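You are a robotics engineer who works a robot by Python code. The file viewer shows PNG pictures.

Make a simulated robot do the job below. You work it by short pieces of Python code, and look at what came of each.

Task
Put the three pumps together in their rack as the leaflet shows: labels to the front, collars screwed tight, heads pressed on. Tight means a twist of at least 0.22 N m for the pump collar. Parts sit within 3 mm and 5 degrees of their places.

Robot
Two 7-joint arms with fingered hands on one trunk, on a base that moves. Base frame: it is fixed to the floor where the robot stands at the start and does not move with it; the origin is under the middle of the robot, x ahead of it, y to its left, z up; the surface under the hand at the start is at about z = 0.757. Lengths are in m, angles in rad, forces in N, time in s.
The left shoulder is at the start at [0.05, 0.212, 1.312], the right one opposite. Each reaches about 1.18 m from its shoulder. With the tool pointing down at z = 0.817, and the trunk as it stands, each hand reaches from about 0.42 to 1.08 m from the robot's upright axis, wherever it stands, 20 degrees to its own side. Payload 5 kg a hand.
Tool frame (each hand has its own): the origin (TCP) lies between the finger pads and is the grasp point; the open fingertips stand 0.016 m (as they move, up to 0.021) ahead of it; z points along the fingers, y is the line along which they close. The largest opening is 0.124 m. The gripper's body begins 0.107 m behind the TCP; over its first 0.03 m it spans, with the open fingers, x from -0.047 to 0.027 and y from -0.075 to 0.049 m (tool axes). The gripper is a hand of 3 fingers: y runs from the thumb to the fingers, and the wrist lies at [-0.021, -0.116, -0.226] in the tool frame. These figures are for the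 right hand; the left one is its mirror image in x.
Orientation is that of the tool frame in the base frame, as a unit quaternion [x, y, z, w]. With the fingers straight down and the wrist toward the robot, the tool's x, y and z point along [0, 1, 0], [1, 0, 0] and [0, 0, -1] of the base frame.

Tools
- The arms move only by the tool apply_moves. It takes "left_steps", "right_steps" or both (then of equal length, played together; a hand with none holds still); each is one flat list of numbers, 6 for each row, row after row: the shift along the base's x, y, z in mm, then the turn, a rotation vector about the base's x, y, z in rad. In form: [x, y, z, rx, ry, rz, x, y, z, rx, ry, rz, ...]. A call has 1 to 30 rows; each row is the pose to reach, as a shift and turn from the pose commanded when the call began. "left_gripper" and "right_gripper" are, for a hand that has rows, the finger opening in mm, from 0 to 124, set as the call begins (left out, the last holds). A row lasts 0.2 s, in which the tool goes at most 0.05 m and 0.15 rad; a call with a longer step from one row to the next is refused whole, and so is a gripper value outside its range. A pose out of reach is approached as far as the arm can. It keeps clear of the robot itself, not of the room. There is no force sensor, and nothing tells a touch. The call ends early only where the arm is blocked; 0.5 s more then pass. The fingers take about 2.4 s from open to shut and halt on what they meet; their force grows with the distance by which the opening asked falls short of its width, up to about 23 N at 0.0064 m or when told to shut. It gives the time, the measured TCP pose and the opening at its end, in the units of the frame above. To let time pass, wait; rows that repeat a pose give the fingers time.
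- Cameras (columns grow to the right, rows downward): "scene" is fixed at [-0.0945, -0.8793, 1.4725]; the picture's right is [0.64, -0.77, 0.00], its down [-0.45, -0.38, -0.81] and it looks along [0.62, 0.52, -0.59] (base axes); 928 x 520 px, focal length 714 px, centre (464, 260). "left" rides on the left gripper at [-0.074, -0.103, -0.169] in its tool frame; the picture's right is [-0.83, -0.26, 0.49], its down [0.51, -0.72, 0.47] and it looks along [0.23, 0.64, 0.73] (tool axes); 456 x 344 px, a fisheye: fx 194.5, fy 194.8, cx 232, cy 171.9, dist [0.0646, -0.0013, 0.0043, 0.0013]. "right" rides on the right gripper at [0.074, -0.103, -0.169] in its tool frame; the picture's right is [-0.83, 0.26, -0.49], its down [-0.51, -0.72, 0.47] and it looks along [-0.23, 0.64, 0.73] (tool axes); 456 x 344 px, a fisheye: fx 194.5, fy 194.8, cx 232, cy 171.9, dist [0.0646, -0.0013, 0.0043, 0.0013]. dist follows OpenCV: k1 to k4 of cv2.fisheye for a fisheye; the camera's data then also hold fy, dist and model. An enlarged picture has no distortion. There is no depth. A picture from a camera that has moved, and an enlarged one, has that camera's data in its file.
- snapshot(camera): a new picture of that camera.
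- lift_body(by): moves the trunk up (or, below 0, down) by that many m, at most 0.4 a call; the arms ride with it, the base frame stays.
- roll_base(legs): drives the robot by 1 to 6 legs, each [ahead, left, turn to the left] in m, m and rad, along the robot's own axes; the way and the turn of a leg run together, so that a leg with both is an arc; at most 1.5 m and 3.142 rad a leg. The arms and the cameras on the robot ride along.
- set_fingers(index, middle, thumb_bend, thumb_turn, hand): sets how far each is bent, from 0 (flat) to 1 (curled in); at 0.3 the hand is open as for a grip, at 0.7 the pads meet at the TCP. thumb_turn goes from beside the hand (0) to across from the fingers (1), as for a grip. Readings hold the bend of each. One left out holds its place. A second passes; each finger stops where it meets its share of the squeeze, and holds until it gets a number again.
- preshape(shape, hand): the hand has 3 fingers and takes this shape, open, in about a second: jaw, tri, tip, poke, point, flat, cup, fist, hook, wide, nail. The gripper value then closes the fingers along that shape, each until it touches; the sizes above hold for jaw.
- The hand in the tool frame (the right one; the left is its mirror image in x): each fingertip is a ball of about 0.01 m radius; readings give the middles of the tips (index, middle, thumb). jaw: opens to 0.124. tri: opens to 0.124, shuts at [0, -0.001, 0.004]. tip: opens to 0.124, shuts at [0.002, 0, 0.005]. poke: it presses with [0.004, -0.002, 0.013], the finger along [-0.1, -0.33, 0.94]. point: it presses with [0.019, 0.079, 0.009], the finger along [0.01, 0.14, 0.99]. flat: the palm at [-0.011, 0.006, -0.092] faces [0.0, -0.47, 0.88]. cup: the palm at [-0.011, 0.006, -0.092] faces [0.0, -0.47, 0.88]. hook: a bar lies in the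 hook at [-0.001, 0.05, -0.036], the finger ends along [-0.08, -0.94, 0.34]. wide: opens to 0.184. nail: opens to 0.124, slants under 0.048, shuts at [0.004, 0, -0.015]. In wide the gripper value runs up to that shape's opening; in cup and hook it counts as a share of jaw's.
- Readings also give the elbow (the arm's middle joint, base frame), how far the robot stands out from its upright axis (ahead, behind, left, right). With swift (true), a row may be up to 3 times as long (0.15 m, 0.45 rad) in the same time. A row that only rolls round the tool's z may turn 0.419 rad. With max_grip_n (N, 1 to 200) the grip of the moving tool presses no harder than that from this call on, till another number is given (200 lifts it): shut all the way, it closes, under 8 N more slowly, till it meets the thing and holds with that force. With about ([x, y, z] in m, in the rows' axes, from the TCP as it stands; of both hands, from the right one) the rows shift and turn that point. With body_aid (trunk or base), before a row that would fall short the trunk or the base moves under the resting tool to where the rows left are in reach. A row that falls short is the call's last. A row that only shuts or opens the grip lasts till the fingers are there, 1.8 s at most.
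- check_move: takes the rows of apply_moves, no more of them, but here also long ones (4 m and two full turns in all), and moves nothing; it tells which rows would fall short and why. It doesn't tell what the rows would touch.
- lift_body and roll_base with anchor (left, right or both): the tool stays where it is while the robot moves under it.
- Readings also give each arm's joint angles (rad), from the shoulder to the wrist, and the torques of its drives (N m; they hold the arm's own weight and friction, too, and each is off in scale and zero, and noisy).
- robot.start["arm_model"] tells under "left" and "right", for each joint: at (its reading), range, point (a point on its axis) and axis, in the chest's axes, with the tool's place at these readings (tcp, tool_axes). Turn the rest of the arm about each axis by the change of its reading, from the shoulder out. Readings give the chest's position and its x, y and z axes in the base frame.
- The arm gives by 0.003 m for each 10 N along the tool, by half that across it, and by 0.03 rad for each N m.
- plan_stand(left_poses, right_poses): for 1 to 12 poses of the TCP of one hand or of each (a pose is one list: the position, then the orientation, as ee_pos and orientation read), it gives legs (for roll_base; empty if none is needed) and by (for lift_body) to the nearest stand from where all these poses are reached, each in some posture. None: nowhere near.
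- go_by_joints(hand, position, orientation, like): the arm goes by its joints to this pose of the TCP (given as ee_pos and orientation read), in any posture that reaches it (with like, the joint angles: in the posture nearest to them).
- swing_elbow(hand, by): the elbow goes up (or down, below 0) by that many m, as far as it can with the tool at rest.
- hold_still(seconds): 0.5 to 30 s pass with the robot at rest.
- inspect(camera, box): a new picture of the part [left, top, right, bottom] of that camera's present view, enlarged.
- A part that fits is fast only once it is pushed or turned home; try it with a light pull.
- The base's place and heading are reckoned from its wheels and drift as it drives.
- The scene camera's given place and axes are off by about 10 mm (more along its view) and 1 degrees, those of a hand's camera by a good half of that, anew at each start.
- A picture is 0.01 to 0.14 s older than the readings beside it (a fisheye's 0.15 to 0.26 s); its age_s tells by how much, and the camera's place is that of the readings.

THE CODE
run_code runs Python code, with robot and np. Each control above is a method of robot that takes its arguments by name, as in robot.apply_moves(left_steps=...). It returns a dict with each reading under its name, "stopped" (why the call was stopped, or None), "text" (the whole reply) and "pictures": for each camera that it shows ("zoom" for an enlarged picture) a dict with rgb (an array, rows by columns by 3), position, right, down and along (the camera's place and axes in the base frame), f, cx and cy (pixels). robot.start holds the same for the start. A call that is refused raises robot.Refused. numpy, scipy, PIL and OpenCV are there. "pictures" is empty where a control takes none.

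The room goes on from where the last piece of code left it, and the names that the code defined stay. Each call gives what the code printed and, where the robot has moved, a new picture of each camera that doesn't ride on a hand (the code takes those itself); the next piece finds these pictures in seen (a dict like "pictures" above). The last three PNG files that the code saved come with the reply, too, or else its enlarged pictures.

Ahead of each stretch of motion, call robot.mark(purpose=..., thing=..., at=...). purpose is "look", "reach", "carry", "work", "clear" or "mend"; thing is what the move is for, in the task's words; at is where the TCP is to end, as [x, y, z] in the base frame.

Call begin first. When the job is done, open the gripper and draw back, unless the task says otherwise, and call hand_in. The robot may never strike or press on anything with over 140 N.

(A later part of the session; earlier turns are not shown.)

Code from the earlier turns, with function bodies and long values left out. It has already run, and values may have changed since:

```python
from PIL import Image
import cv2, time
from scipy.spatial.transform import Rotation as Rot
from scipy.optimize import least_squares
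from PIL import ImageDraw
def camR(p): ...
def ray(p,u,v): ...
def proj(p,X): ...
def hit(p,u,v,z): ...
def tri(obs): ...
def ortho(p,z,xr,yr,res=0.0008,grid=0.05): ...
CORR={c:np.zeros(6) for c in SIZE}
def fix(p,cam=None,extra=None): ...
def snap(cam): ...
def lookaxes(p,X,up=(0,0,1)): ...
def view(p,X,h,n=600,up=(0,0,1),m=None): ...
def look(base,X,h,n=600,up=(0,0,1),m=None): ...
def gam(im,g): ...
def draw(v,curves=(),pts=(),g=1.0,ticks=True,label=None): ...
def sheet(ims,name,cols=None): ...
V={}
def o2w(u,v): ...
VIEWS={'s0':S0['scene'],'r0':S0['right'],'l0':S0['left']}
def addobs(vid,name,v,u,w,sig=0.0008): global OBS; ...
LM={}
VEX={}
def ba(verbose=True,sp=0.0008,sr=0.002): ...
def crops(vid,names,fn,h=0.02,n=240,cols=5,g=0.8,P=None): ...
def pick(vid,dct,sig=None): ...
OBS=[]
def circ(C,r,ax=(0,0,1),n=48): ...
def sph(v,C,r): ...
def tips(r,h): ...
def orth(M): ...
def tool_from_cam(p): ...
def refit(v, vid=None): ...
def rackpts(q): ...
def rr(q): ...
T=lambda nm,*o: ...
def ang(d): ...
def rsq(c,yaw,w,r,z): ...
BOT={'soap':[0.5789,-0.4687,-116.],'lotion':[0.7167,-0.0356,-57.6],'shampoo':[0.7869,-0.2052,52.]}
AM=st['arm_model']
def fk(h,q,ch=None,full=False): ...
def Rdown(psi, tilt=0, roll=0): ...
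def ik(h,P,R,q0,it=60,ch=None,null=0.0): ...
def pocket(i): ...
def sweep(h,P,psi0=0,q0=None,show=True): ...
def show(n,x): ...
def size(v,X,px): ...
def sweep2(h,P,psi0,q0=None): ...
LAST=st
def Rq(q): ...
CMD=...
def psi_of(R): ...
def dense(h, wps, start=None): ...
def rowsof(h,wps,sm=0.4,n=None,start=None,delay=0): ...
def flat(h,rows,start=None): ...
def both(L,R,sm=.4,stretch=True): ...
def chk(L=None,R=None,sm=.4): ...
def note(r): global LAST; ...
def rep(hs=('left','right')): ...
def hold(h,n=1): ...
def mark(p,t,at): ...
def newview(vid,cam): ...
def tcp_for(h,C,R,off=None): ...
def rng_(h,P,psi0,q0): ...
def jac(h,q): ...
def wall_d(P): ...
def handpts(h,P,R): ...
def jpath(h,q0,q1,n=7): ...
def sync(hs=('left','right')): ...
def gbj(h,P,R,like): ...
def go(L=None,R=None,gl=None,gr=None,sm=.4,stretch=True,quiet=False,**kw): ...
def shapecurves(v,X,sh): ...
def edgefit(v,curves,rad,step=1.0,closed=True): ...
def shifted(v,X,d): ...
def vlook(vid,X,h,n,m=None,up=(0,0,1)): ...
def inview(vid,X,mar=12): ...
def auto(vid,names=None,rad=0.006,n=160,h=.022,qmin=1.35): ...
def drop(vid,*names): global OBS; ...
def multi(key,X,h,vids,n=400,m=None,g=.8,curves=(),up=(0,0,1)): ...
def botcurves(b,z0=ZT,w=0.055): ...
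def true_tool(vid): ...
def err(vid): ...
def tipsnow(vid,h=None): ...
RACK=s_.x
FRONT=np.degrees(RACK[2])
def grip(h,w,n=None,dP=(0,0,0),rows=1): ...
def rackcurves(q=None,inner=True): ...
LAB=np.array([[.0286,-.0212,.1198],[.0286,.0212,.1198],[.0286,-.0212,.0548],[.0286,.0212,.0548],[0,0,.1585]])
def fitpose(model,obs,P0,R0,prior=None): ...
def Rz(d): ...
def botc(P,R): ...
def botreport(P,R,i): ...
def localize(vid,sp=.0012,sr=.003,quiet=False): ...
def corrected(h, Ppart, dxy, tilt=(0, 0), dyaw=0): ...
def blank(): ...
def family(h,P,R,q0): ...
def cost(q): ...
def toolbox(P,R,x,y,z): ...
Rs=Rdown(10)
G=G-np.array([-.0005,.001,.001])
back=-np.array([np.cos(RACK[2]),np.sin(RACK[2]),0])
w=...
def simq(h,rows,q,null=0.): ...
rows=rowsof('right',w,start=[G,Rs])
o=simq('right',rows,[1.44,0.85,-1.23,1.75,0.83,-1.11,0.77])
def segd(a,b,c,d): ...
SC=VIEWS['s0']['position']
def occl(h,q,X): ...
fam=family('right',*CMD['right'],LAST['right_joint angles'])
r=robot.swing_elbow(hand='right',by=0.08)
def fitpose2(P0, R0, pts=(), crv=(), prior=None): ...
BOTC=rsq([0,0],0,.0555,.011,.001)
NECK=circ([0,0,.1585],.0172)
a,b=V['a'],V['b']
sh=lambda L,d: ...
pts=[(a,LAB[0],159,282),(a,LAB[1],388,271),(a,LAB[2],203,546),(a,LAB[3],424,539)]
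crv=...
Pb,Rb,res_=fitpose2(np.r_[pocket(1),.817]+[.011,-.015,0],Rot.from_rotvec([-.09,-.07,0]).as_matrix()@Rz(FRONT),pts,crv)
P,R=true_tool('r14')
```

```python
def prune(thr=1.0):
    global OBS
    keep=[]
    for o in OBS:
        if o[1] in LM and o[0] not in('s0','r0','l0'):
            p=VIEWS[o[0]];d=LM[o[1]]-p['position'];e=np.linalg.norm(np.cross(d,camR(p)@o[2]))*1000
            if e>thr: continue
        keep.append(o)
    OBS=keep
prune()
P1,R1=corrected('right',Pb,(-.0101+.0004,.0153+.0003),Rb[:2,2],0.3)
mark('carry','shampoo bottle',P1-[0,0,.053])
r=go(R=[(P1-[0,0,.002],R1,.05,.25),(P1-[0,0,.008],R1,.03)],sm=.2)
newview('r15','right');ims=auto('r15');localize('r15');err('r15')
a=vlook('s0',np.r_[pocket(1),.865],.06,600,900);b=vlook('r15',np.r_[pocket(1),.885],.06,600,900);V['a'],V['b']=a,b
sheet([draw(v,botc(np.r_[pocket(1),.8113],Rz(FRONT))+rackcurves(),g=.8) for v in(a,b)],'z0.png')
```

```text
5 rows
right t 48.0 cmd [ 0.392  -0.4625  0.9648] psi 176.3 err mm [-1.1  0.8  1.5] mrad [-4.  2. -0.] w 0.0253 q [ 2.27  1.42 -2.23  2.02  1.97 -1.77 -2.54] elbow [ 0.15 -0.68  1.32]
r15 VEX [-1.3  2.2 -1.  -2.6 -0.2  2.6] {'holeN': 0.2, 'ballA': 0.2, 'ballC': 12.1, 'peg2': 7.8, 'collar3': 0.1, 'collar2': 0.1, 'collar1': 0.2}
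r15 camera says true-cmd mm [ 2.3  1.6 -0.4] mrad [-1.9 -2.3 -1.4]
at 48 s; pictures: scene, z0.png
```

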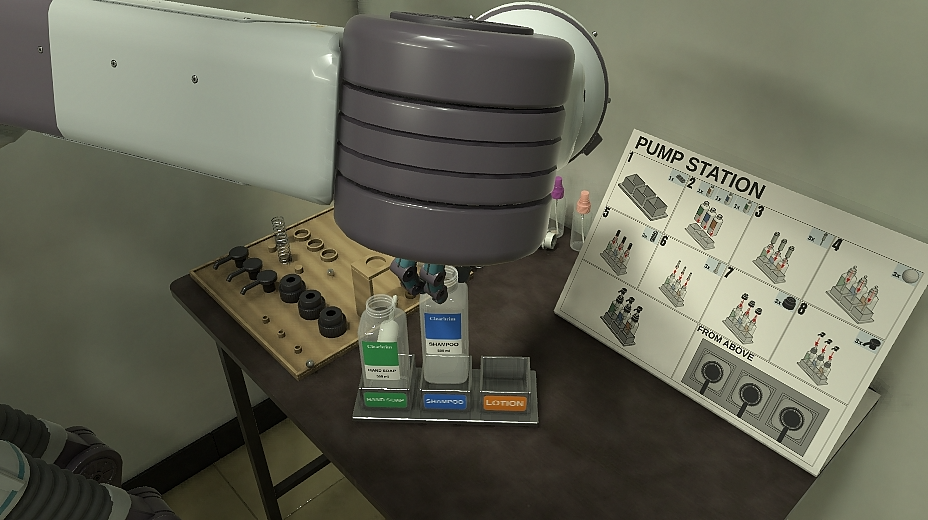

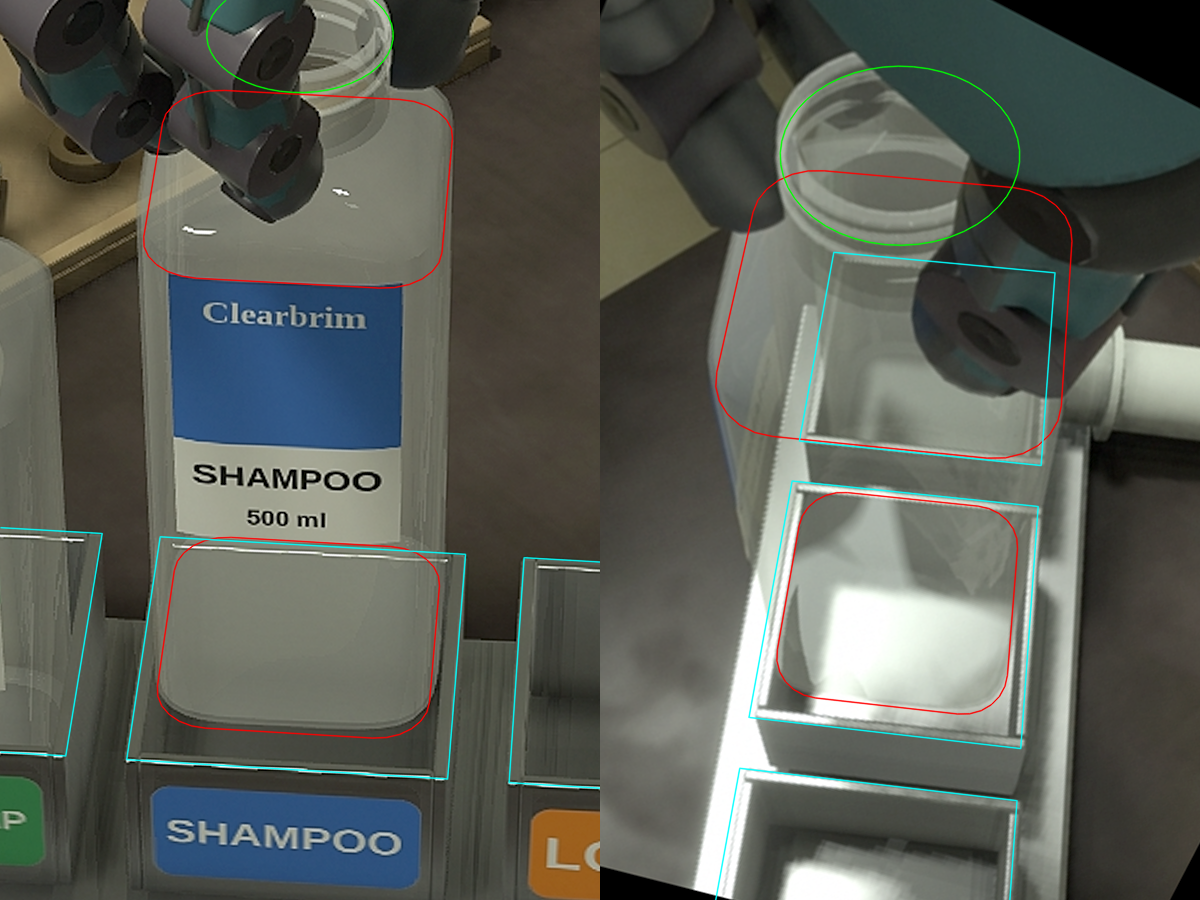

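```python
side=np.array([-np.sin(RACK[2]),np.cos(RACK[2]),0])
P,R=CMD['right'];P=P+.0004*side
r=go(R=[(P-[0,0,.014],R,.03),(P-[0,0,.048],R,.05)],sm=.2)
newview('r16','right');ims=auto('r16');localize('r16');err('r16')
a=vlook('s0',np.r_[pocket(1),.84],.06,500,700);b=vlook('r16',np.r_[pocket(1),.86],.06,500,700)
sheet([draw(v,botc(np.r_[pocket(1),.766],Rz(FRONT))+rackcurves(),g=.8) for v in(a,b)],'z0.png')
```

```text
7 rows
right t 49.8 cmd [ 0.3923 -0.4628  0.9168] psi 176.3 err mm [ 1.1 -0.2  0.5] mrad [-4.  2. -0.] w 0.0253 q [ 2.08  1.39 -2.15  1.98  1.92 -1.69 -2.58] elbow [ 0.16 -0.68  1.32]
r16 VEX [-0.7  1.5 -0.7 -2.4 -0.   2. ] {'holeN': 0.0, 'ballA': 5.2, 'peg2': 0.1, 'collar3': 0.1, 'collar2': 0.0, 'collar1': 0.1}
r16 camera says true-cmd mm [ 2.1 -0.2 -0.5] mrad [-2.5 -0.8 -2.5]
at 50 s; pictures: scene, z0.png
```

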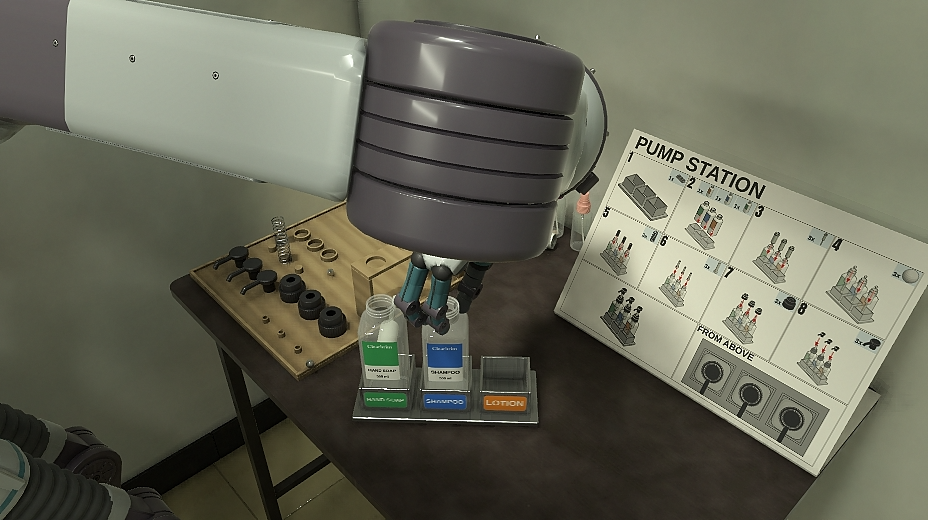

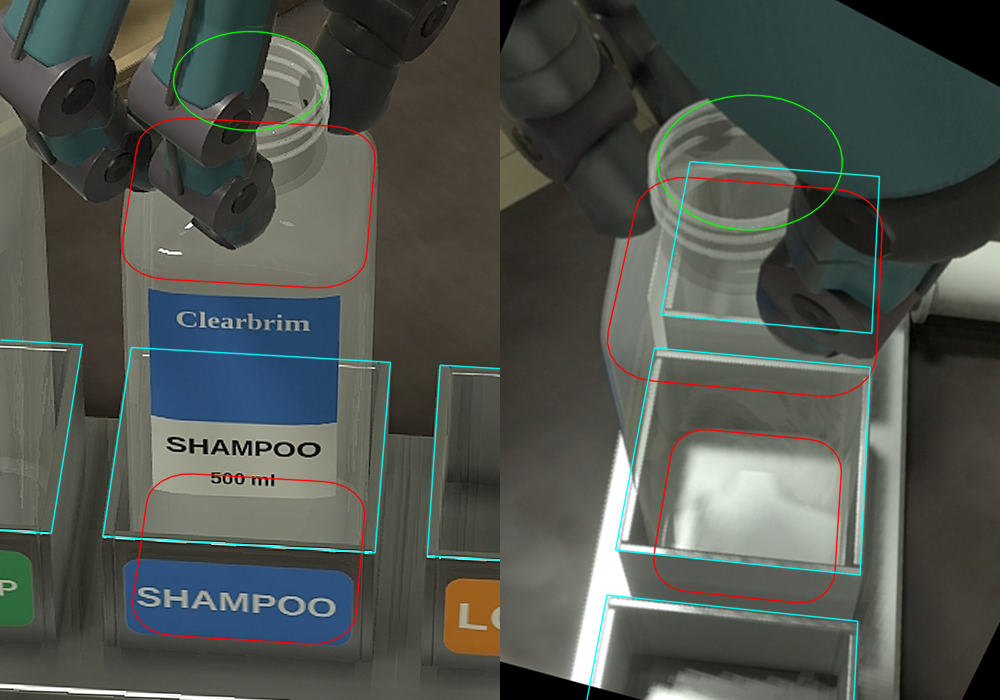

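```python
prune(.6)
drop('r8','holeF','holeM','ballB')
sd=ba(sp=.001,sr=.002,verbose=False)
for c in CORR: print(c,np.round(CORR[c]*1000,1))
for v in VEX: print(v,np.round(VEX[v]*1000,1),end='; ')
for n in ['ballA','ballB','ballC','trayNR','trayFR','collar3','pis1','pis3','holeM']: print(n,LM[n],np.round(sd[n]*1000,1))
a=refit(V['s_rack'],'s0'); b=refit(V['r_rack'],'r0')
s_=least_squares(rr,RACK);RACK=s_.x;FRONT=np.degrees(RACK[2]);print(RACK,FRONT)
for nm,o in [('lotion',[('s0',228,74),('r0',228.5,78.5),('l0',234.5,202.5)])]:
    for vid,_,_ in o: V[(nm,vid)]=refit(V[(nm,vid)],vid)
    X=show(nm,T(nm,*o));BOT[nm][:2]=X[:2];ztop=X[2]
err('r16')
def simrep(w,start=None,q=None,X=None,h='right'):
    rows=rowsof(h,w,start=start);o=simq(h,rows,LAST[h+'_joint angles'] if q is None else q);rg=np.array(AM[h]['range'])
    Q=np.array([x[0] for x in o]);mar=np.minimum(Q-rg[:,0],rg[:,1]-Q).min(0)
    el=np.array([fk(h,x,full=True)[2][3] for x in Q])
    print(len(rows),'rows; end q',np.round(Q[-1],2),'elbow',np.round(el[-1],2),'margins',np.round(mar,2),'err %.3f %.3f'%(max(x[1] for x in o),max(x[2] for x in o)),'max step %.2f'%np.abs(np.diff(Q,axis=0)).max(),'' if X is None else 'view %.3f'%occl(h,Q[-1],X))
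    return Q[-1]
P,R=CMD['right']
for psi in(80,95,110):
    Rs=Rdown(psi);G=tcp_for('right',[*BOT['lotion'][:2],ztop-.010],Rs)
    w1=[(P+[0,0,.05],R,.15),([.55,-.28,1.0],Rdown(135)),(G+[-.005,-.01,.05],Rs),(G+[0,0,.035],Rs,.1)]
    q=simrep(w1);print('wrist',fk('right',q,full=True)[2][5])
    Rp=Rdown(psi-86.2);H=tcp_for('right',[*pocket(2),.968],Rp)
    w2=[(G+[0,0,.03],Rs,.08),(G+[0,-.02,.09],Rs),([.69,-.2,1.01],Rdown(psi-25)),([.665,-.37,1.0],Rdown(psi-55)),(H+.06*back+[0,0,.012],Rp),(H,Rp,.1)]
    simrep(w2,start=[G,Rs],q=q,X=[*pocket(2),.93])
blank()
```

```text
scene [  8.7  -1.5 -30.8  -8.5   5.2  11.3]
left [ 0.2 -3.6  5.4 -5.6  1.5 -4.2]
right [ 4.3  1.  15.9  0.1 -1.8  3. ]
l0 [ 0.1 -0.1 -0.7  0.8  0.3  0.5]; r0 [-0.  -0.3  0.1  0.3  0.7 -1.4]; l3 [ 0.1 -0.4  0.1 -0.6 -0.4 -1.1]; r3 [ 0.2 -0.9 -0.   0.8 -0.3  0.1]; r6 [-0.6  0.4  0.1 -0.6 -0.6  1.6]; r7 [-0.8  0.4 -0.2  0.3 -0.9  0.2]; r8 [ -0.5   0.3   1.1   0.9 -10.7  -3. ]; r11 [-0.6  0.5 -0.8 -0.6 -0.4  0.1]; r12 [ 0.5  0.1  0.3  0.2  0.6 -0.5]; r13 [ 0.   0.2 -0.2 -0.4 -0.4 -0.1]; r14 [-0.3  0.5 -0.1  0.3 -0.9  0.2]; r15 [-0.3  0.6 -0.4 -1.3  0.3  0.8]; r16 [ 0.2  0.1 -0.  -0.6  0.8 -0.1]; ballA [ 0.476  -0.1349  0.7713] [0.7 0.8 1. ]
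ballB [ 0.6184 -0.1722  0.7713] [0.7 0.7 1.1]
ballC [ 0.3107 -0.2754  0.7759] [0.6 0.8 1.1]
trayNR [ 0.2879 -0.2732  0.7573] [0.7 0.9 1.2]
trayFR [ 0.6246 -0.3185  0.7703] [0.7 0.6 1.3]
collar3 [ 0.3886 -0.236   0.7961] [0.5 0.6 1. ]
pis1 [ 0.6109 -0.1316  0.8362] [0.7 0.8 1.1]
pis3 [ 0.764  -0.1332  0.8289] [1.1 0.9 1.3]
holeM [ 0.5198 -0.274   0.863 ] [0.5 0.5 0.9]
[ 0.3949 -0.4561 -2.4999  0.078   0.0655  0.8079] -143.23325894928232
lotion [ 0.7168 -0.0352  0.9155] [0.2, 0.3, 0.5]
r16 camera says true-cmd mm [0.1 0.1 0.5] mrad [-0.9  0.2 -0.4]
18 rows; end q [ 2.1   0.59 -2.15  1.64  2.22 -0.55 -0.8 ] elbow [ 0.46 -0.46  1.37] margins [0.82 1.   0.42 0.51 0.56 0.26 0.42] err 0.000 0.000 max step 0.16 
wrist [ 0.7147 -0.1524  1.17  ]
21 rows; end q [ 2.59  2.08 -2.32  2.33  0.95 -1.1   0.51] elbow [-0.1  -0.64  1.16] margins [0.28 0.48 0.02 0.19 0.64 0.9  2.18] err 0.000 0.000 max step 0.21 view 0.026
17 rows; end q [ 2.02  0.58 -2.04  1.54  2.32 -0.77 -1.13] elbow [ 0.47 -0.45  1.34] margins [0.82 0.98 0.42 0.51 0.54 0.26 0.42] err 0.000 0.000 max step 0.14 
wrist [ 0.7451 -0.1489  1.17  ]
21 rows; end q [ 2.61  2.1  -2.31  2.26  1.17 -1.05  0.13] elbow [-0.1  -0.64  1.16] margins [0.27 0.47 0.02 0.25 0.54 0.96 1.85] err 0.000 0.000 max step 0.21 view 0.007
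17 rows; end q [ 1.98  0.54 -1.99  1.43  2.37 -0.97 -1.39] elbow [ 0.48 -0.43  1.33] margins [0.82 0.94 0.42 0.51 0.49 0.26 0.42] err 0.000 0.000 max step 0.14 
wrist [ 0.7736 -0.1377  1.17  ]
21 rows; end q [ 2.55  2.05 -2.27  2.19  1.41 -1.   -0.22] elbow [-0.09 -0.65  1.18] margins [0.36 0.52 0.12 0.32 0.48 1.   1.59] err 0.000 0.000 max step 0.18 view -0.014
at 50 s; pictures: z0.png
```

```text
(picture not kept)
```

```python
ZT=0.7573;ZF=RACK[5]-.0406
Rs=Rdown(80);G=tcp_for('right',[*BOT['lotion'][:2],ztop-.010],Rs,off=[-.004,0,.004])
P,R=CMD['right']
mark('clear','shampoo bottle',P+[0,0,.05])
w1=[(P+[0,0,.055],R,.15),([.55,-.28,1.0],Rdown(135)),(G+[-.005,-.01,.05],Rs),(G+[0,0,.035],Rs,.1)]
c=chk(R=w1);assert 'every row' in c['text']
r=grip('right',48)
mark('reach','lotion bottle',G)
r=go(R=w1)
newview('r17','right');ims=auto('r17');localize('r17');err('r17')
Tn=tipsnow('r17')
v=vlook('r17',[*BOT['lotion'][:2],.88],.075,600);draw(v,botcurves(BOT['lotion'],z0=ztop-.1585,w=.056)+[(sph(v,t,.01),(255,255,0)) for t in Tn],g=.8).save('z0.png')
```

```text
18 rows: every row is in reach
right fingertips at the last pose, as now bent (base frame): [[0.707, -0.016, 0.94], [0.732, -0.016, 0.941], [0.708, -0.061, 0.942]]
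t 51.2 w 0.0475 tips [[0.0084, 0.0334, 0.0052], [-0.0164, 0.033, 0.0052], [-0.0001, -0.0362, 0.0025]]
18 rows
right t 55.2 cmd [ 0.7128 -0.0345  0.9445] psi 80.0 err mm [-0.8 -0.   1.1] mrad [4. 2. 2.] w 0.0475 q [ 2.09  0.6  -2.13  1.63  2.2  -0.56 -0.79] elbow [ 0.46 -0.46  1.36]
r17 VEX [-0.5 -1.1 -0.2  0.2 -0.9  3.2] {'ring1': 0.0, 'ring2': 0.1, 'ring3': 0.1, 'ballA': 0.2, 'ballB': 0.1, 'peg2': 0.1}
r17 camera says true-cmd mm [-0.9  0.3  0.6] mrad [3.9 5.3 1.1]
at 55 s; pictures: scene, z0.png
```

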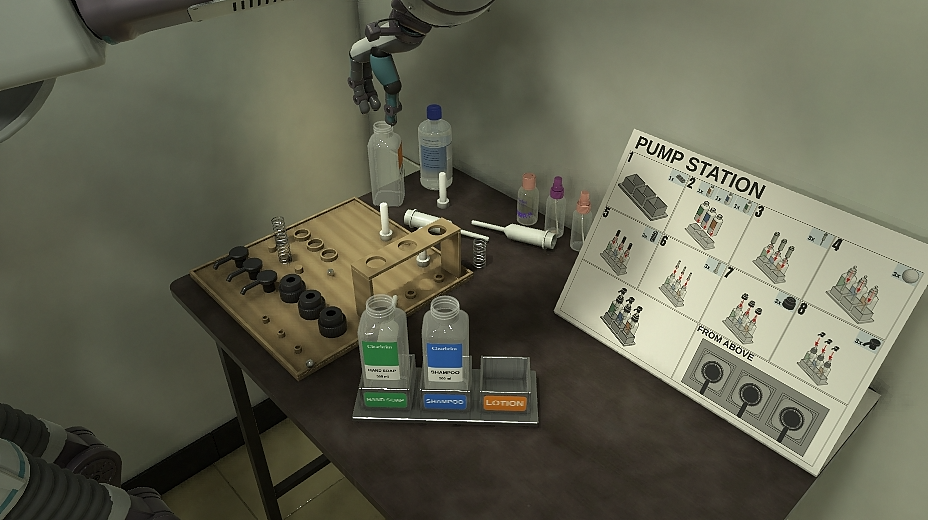

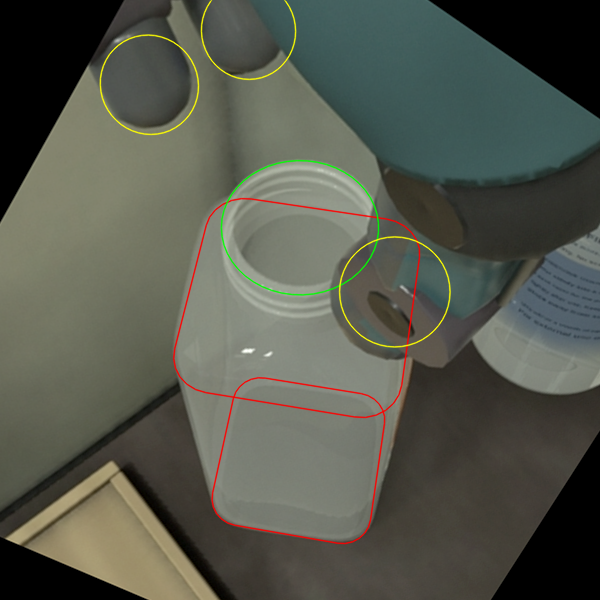

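```python
G=G-np.array([-.001,.0003,.001])
r=go(R=[(G,Rs,.09)],sm=.2,quiet=True)
r=grip('right',0,14,rows=2);assert .018<r['right_gripper_width']<.034
g0=draw(vlook('s0',[*BOT['lotion'][:2],.85],.06,400,660),botcurves(BOT['lotion'],z0=ztop-.1585,w=.056),g=.8)
Rp=Rdown(80+FRONT-BOT['lotion'][2]);H=tcp_for('right',[*pocket(2),.1485+RACK[5]+0.014],Rp,off=[-.004,0,.004])
w2=[(G+[0,0,.03],Rs,.08),(G+[0,-.02,.11],Rs),([.69,-.2,1.03],Rdown(55)),([.665,-.37,1.02],Rdown(25)),(H+.06*back+[0,0,.012],Rp),(H,Rp,.1)]
c=chk(R=w2);assert 'every row' in c['text']
mark('carry','lotion bottle',H-[0,0,.054])
r=go(R=w2)
newview('r18','right');ims=auto('r18');localize('r18');err('r18');print(r['right_fingertips'])
a=vlook('s0',np.r_[pocket(2),.875],.06,560,860);b=vlook('r18',np.r_[pocket(2),.885],.06,560,860);V['a'],V['b']=a,b
sheet([draw(v,rackcurves(),g=.8) for v in(a,b)],'z0.png');g0.save('z1.png')
```

```text
t 57.8 w 0.027 tips [[0.0088, 0.0187, 0.0049], [-0.0162, 0.0239, 0.0046], [0.0, -0.0257, 0.0032]]
21 rows: every row is in reach
right fingertips at the last pose, as now bent (base frame): [[0.462, -0.508, 0.97], [0.463, -0.533, 0.97], [0.416, -0.512, 0.971]]
21 rows
right t 62.5 cmd [ 0.442  -0.5147  0.9744] psi -6.2 err mm [ 0.5 -0.  -1.1] mrad [ 1. -1.  1.] w 0.0246 q [ 2.22  1.96 -2.09  2.33  0.94 -0.93  0.66] elbow [-0.09 -0.67  1.25]
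r18 VEX [ 0.5  0.5  0.6 -1.2  2.   0. ] {'ring3': 0.1, 'holeF': 0.2, 'holeM': 0.2, 'holeN': 0.3, 'ballA': 0.2, 'ballB': 0.1, 'ballC': 0.3, 'collar3': 0.1}
r18 camera says true-cmd mm [-0.2 -0.5 -1.5] mrad [ 0.5 -1.8  2.3]
[[0.0081, 0.0201, 0.0055], [-0.0153, 0.0218, 0.0057], [0.0014, -0.0266, 0.0028]]
at 62 s; pictures: scene, z0.png, z1.png
```

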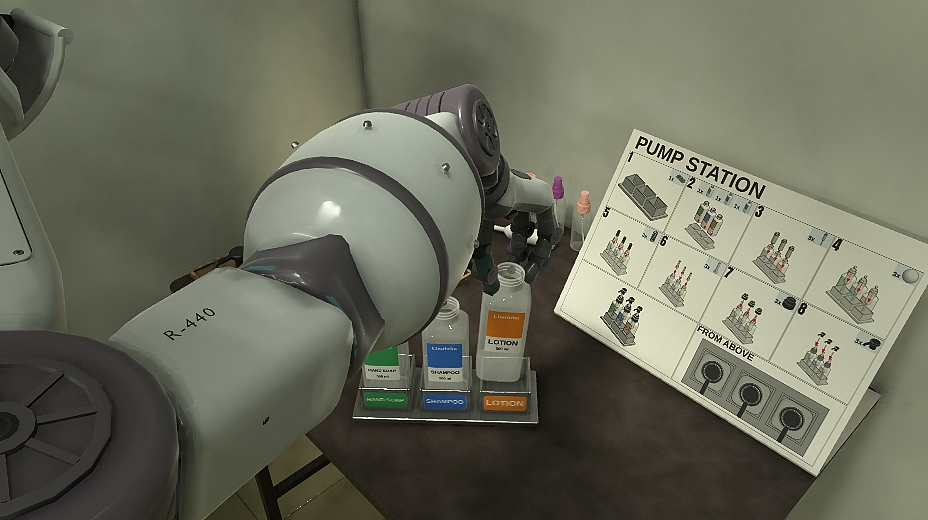

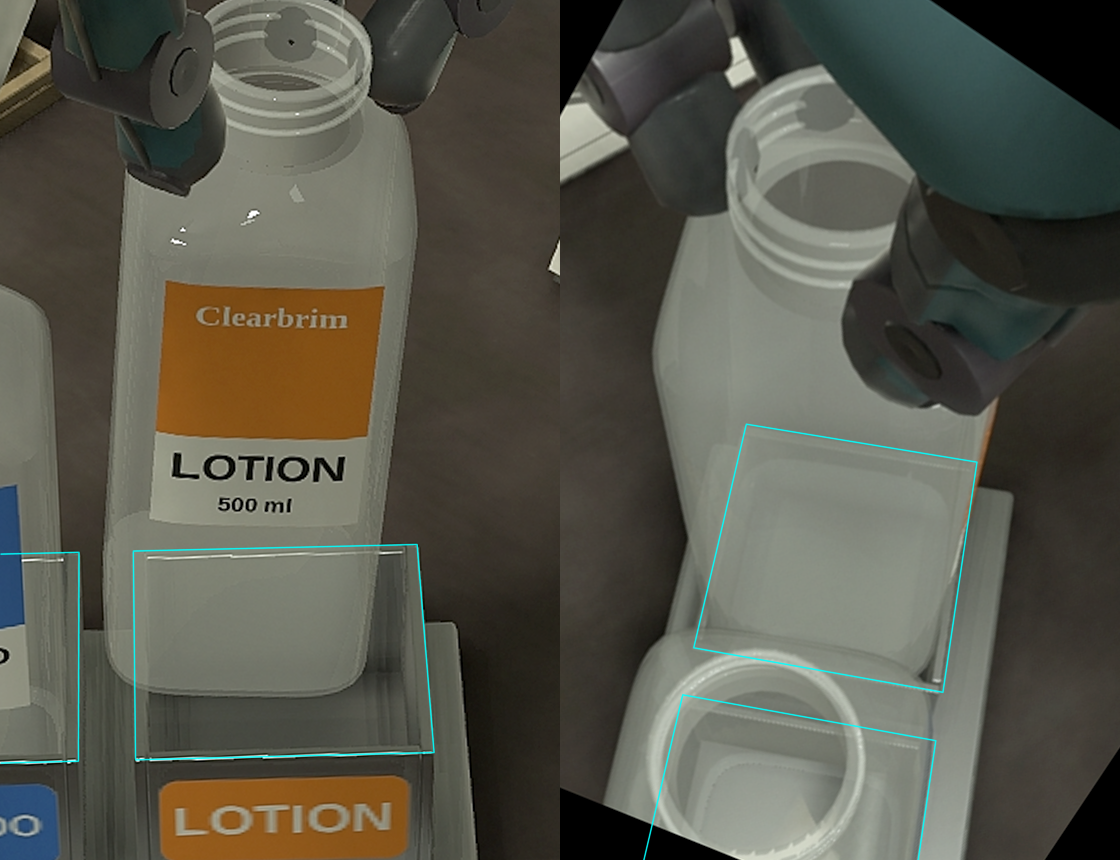

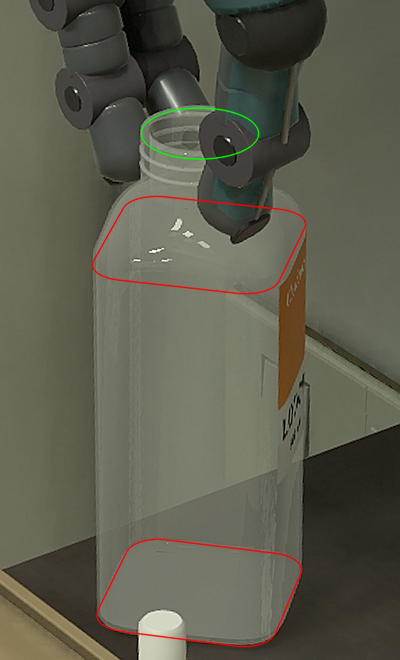

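```python
pts=[(a,LAB[0],166,280),(a,LAB[1],384,287),(a,LAB[2],150,518),(a,LAB[3],359,524)]
SHO=rsq([0,0],0,.0562,.011,.122)
crv=[(a,BOTC,[(105,660),(122,682),(160,692),(230,696),(300,695),(340,690),(360,675)],.7),(a,NECK,[(371,35),(362,62)],.5),(b,NECK,sh([(735,118),(770,85),(820,66)],560),.7),(b,SHO,sh([(653,355)],560),.7)]
Pb,Rb,res_=fitpose2(np.r_[pocket(2),.82]+[-.004,.01,0],Rot.from_rotvec([.07,.0,0]).as_matrix()@Rz(FRONT),pts,crv);print(res_);botreport(Pb,Rb,2)
sheet([draw(v,botc(Pb,Rb)+rackcurves(),g=.8) for v in(a,b)],'z0.png')
```

```text
[ 0.5  0.  -0.5 -0.   0.3 -0.2 -1.1 -0.3  0.6  0.1 -0.3  0.1 -0.3 -0.2  0.4  0.2 -0.4 -0.1 -0.1  0.1  0.3]
bottom [ 0.4348 -0.5104  0.8215] to pocket mm [ 6.7 -8.2] above rim 13.6 tilt mrad [ 46. -57.] yaw err 0.2
at 62 s; pictures: z0.png
```

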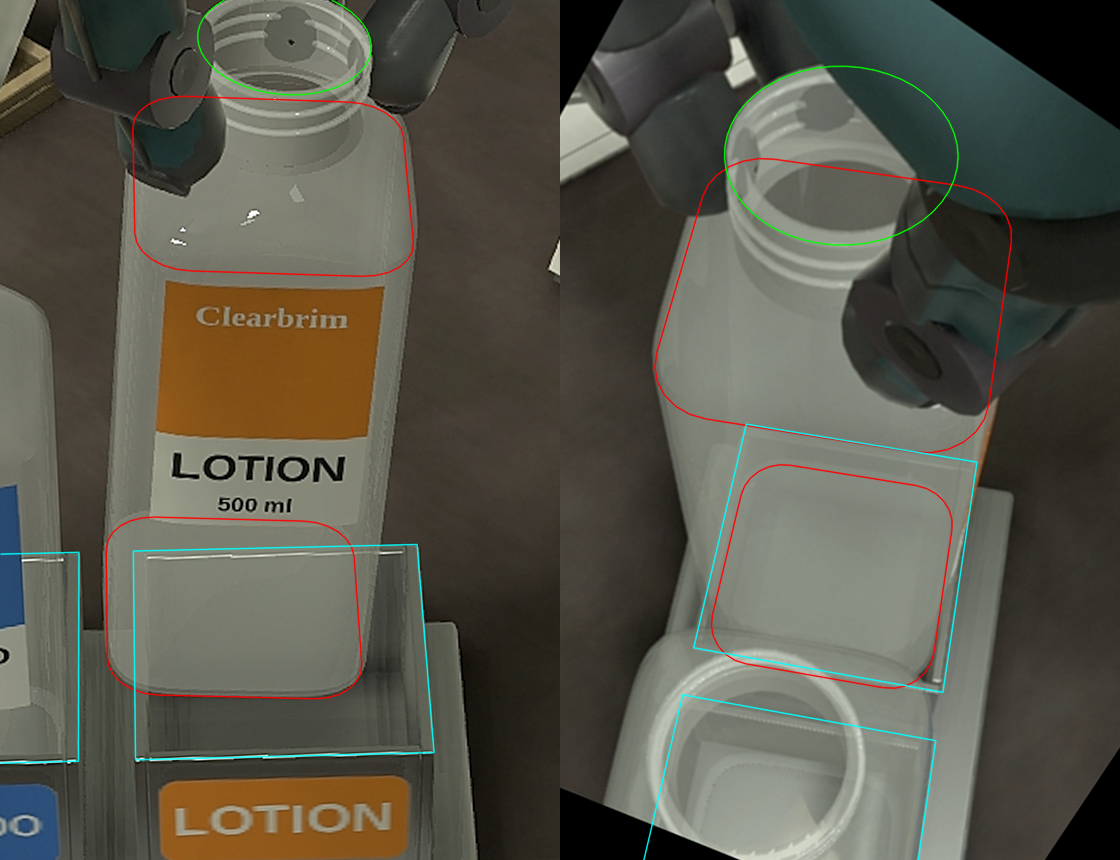

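```python
P1,R1=corrected('right',Pb,(.0067-.0003,-.0082),Rb[:2,2],-0.2)
r=go(R=[(P1-[0,0,.003],R1,.05,.25),(P1-[0,0,.011],R1,.03)],sm=.2)
newview('r19','right');ims=auto('r19');localize('r19');e19,_=err('r19')
a=vlook('s0',np.r_[pocket(2),.865],.06,500,760);b=vlook('r19',np.r_[pocket(2),.885],.06,500,760);V['a'],V['b']=a,b
zb=Pb[2]-.011+e19[2]+.0015;print(zb)
sheet([draw(v,botc(np.r_[pocket(2),zb],Rz(FRONT))+rackcurves(),g=.8) for v in(a,b)],'z0.png')
```

```text
4 rows
right t 63.6 cmd [ 0.4414 -0.5142  0.9635] psi -6.4 err mm [-0.5  1.5  0.6] mrad [ 5. -1. -1.] w 0.0239 q [ 2.22  1.97 -2.13  2.36  0.8  -0.91  0.73] elbow [-0.1  -0.66  1.25]
r19 VEX [-0.6  0.4 -1.7 -0.  -1.1 -0.5] {'holeF': 0.1, 'holeM': 0.1, 'holeN': 0.2, 'ballB': 0.1}
r19 camera says true-cmd mm [-0.6  0.4  0.9] mrad [4.8 2.3 1.9]
0.812832452916571
at 64 s; pictures: scene, z0.png
```

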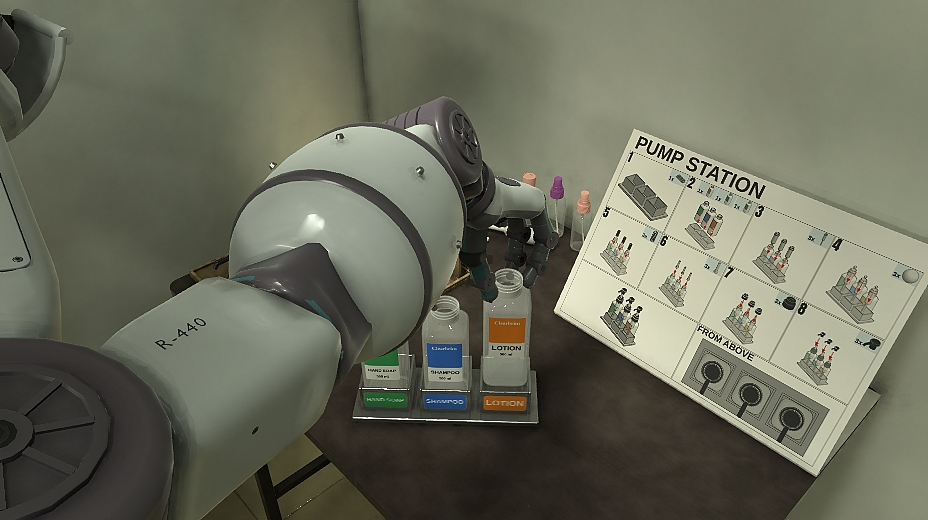

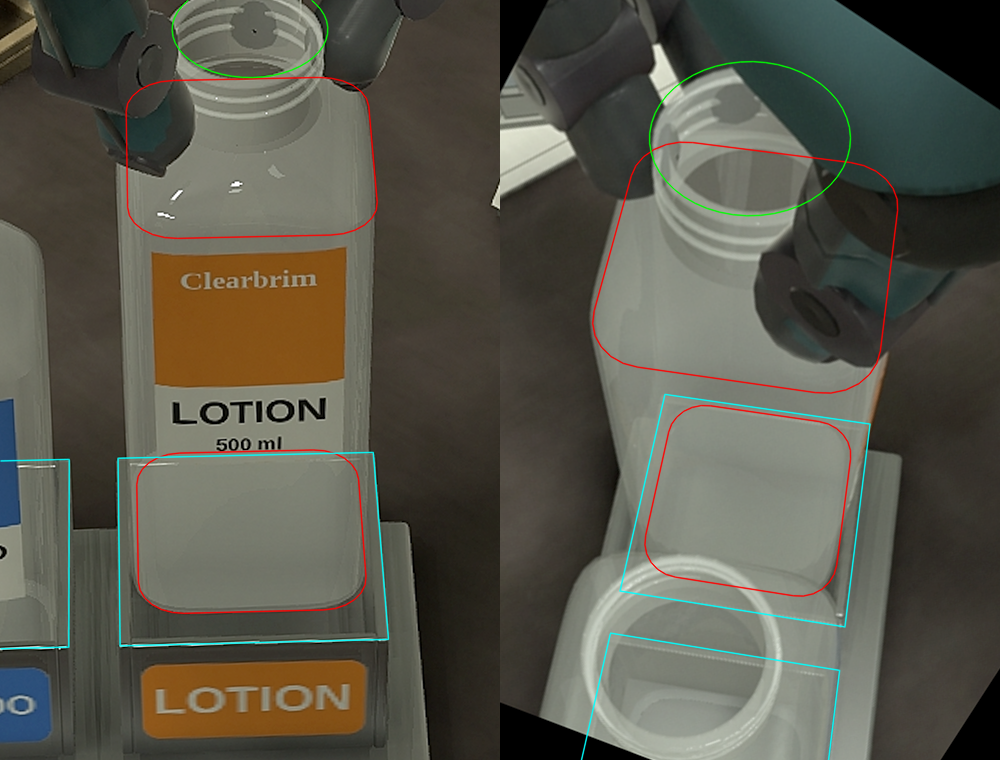

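```python
P,R=CMD['right'];P=P+.0006*side
r=go(R=[(P-[0,0,.012],R,.03),(P-[0,0,.0455],R,.05)],sm=.2)
newview('r20','right');ims=auto('r20');localize('r20');err('r20')
a=vlook('s0',np.r_[pocket(2),.84],.06,420,600);b=vlook('r20',np.r_[pocket(2),.86],.06,420,600)
sheet([draw(v,botc(np.r_[pocket(2),ZF],Rz(FRONT))+rackcurves(),g=.8) for v in(a,b)],'z0.png')
draw(VIEWS['r20'],g=.8).resize((912,688),Image.LANCZOS).save('z1.png')
```

```text
7 rows
right t 65.4 cmd [ 0.4418 -0.5147  0.918 ] psi -6.4 err mm [-0.5 -0.1  1.5] mrad [ 3. -2.  1.] w 0.025 q [ 2.15  1.92 -2.23  2.31  0.66 -0.8   0.84] elbow [-0.08 -0.67  1.26]
r20 VEX [ 1.5 -0.3  0.5 -0.2 -0.1 -0.6] {'holeF': 0.2, 'holeM': 0.2, 'holeN': 0.1, 'ballB': 6.7}
r20 camera says true-cmd mm [-0.5 -0.8  0.5] mrad [ 2.6 -1.3  4.7]
at 65 s; pictures: scene, z0.png, z1.png
```

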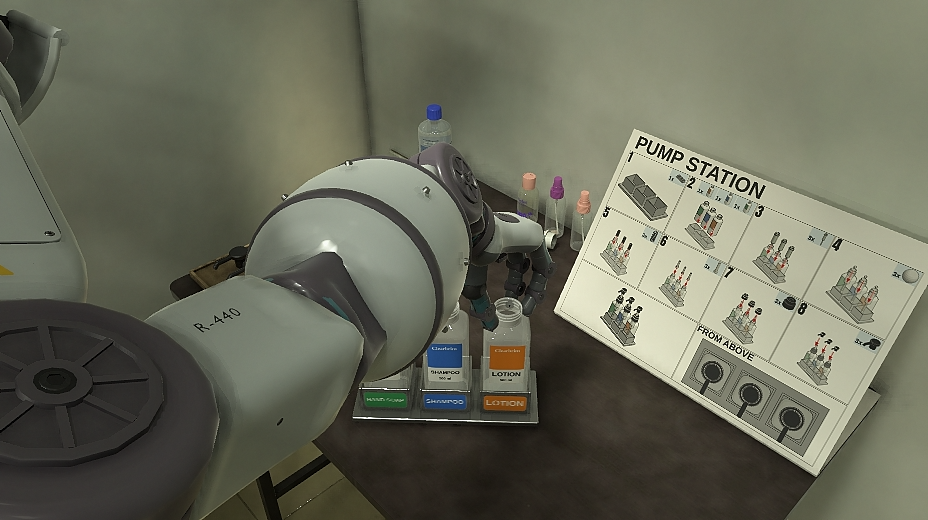

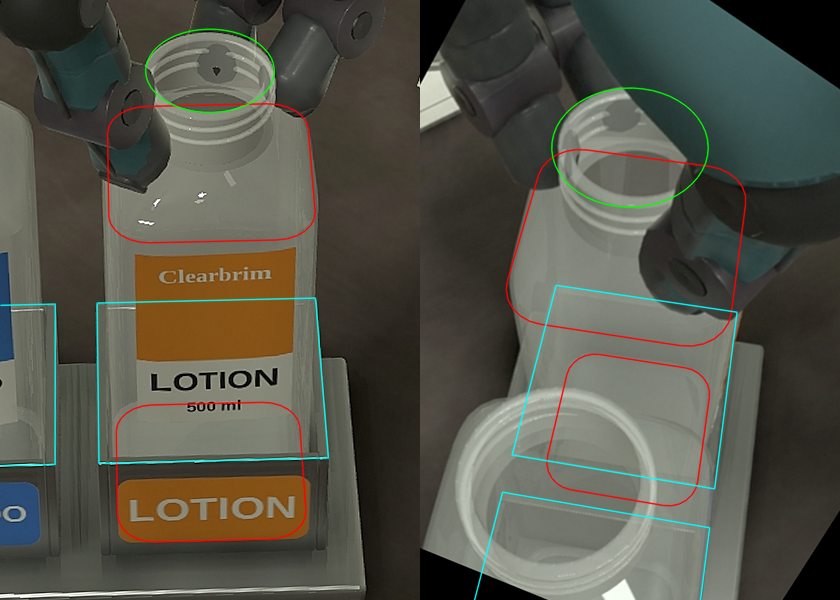

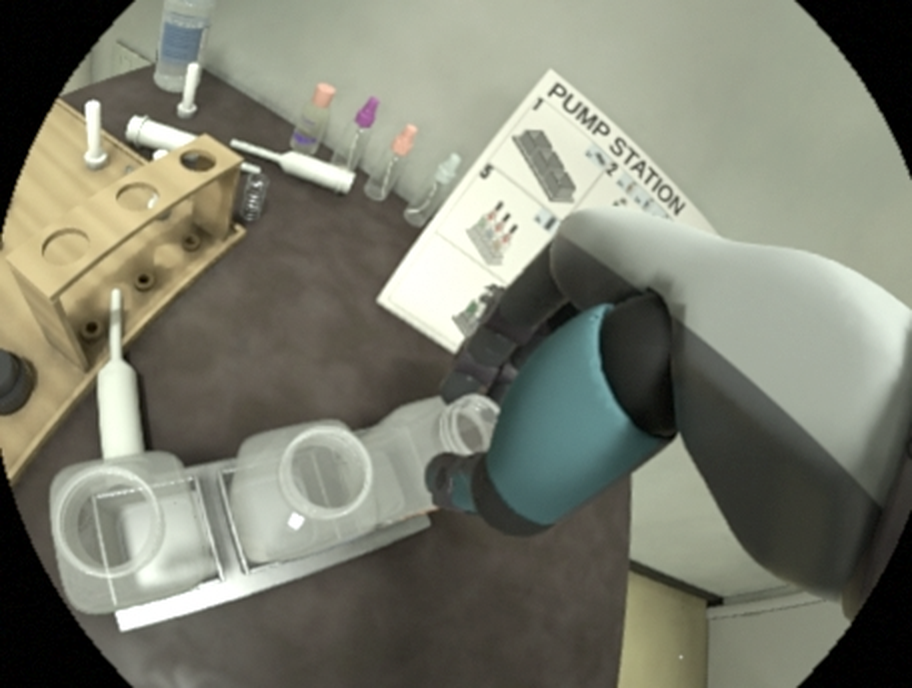

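```python
P,R=true_tool('r20')
def toolplane(v,P,R,x,yr=(-.10,.10),zr=(-.16,.03),res=.00033):
    ys=np.arange(*yr,res);zs=np.arange(*zr,res);Y,Z_=np.meshgrid(ys,zs);X=P+np.stack([np.full_like(Y,x),Y,Z_],-1)@R.T
    uv=proj(v,X).astype(np.float32);im=Image.fromarray(gam(cv2.remap(v['rgb'],uv[...,0]-.5,uv[...,1]-.5,cv2.INTER_CUBIC),.6));d=ImageDraw.Draw(im)
    for y in np.arange(-.08,.09,.02):
        d.text(((y-yr[0])/res-8,2),'%d'%round(y*1000),fill=(255,255,0))
        for z in np.arange(-.14,.03,.02):
            u,w=(y-yr[0])/res,(z-zr[0])/res;d.line([u-2,w,u+2,w],fill=(255,255,0));d.line([u,w-2,u,w+2],fill=(255,255,0))
    for z in np.arange(-.14,.03,.02): d.text((2,(z-zr[0])/res-5),'%d'%round(z*1000),fill=(255,255,0))
    return im
v=vlook('s0',P+R@[0,0,-.06],.11,900)
v2=vlook('r20',P+R@[0,0,-.04],.11,900)
sheet([toolplane(v,P,R,-.016),toolplane(v2,P,R,.005)],'z0.png')
ims=[]
for i in(0,1):
    v=vlook('r20',np.r_[pocket(i),ZF+.1585],.028,400);V[('neck',i)]=v
    ims.append(draw(v,[circ(np.r_[pocket(i),ZF+.1585],rr_) for rr_ in(.0172,.0147)],g=.8))
sheet(ims,'z1.png')
```

```text
at 65 s; pictures: z0.png, z1.png
```

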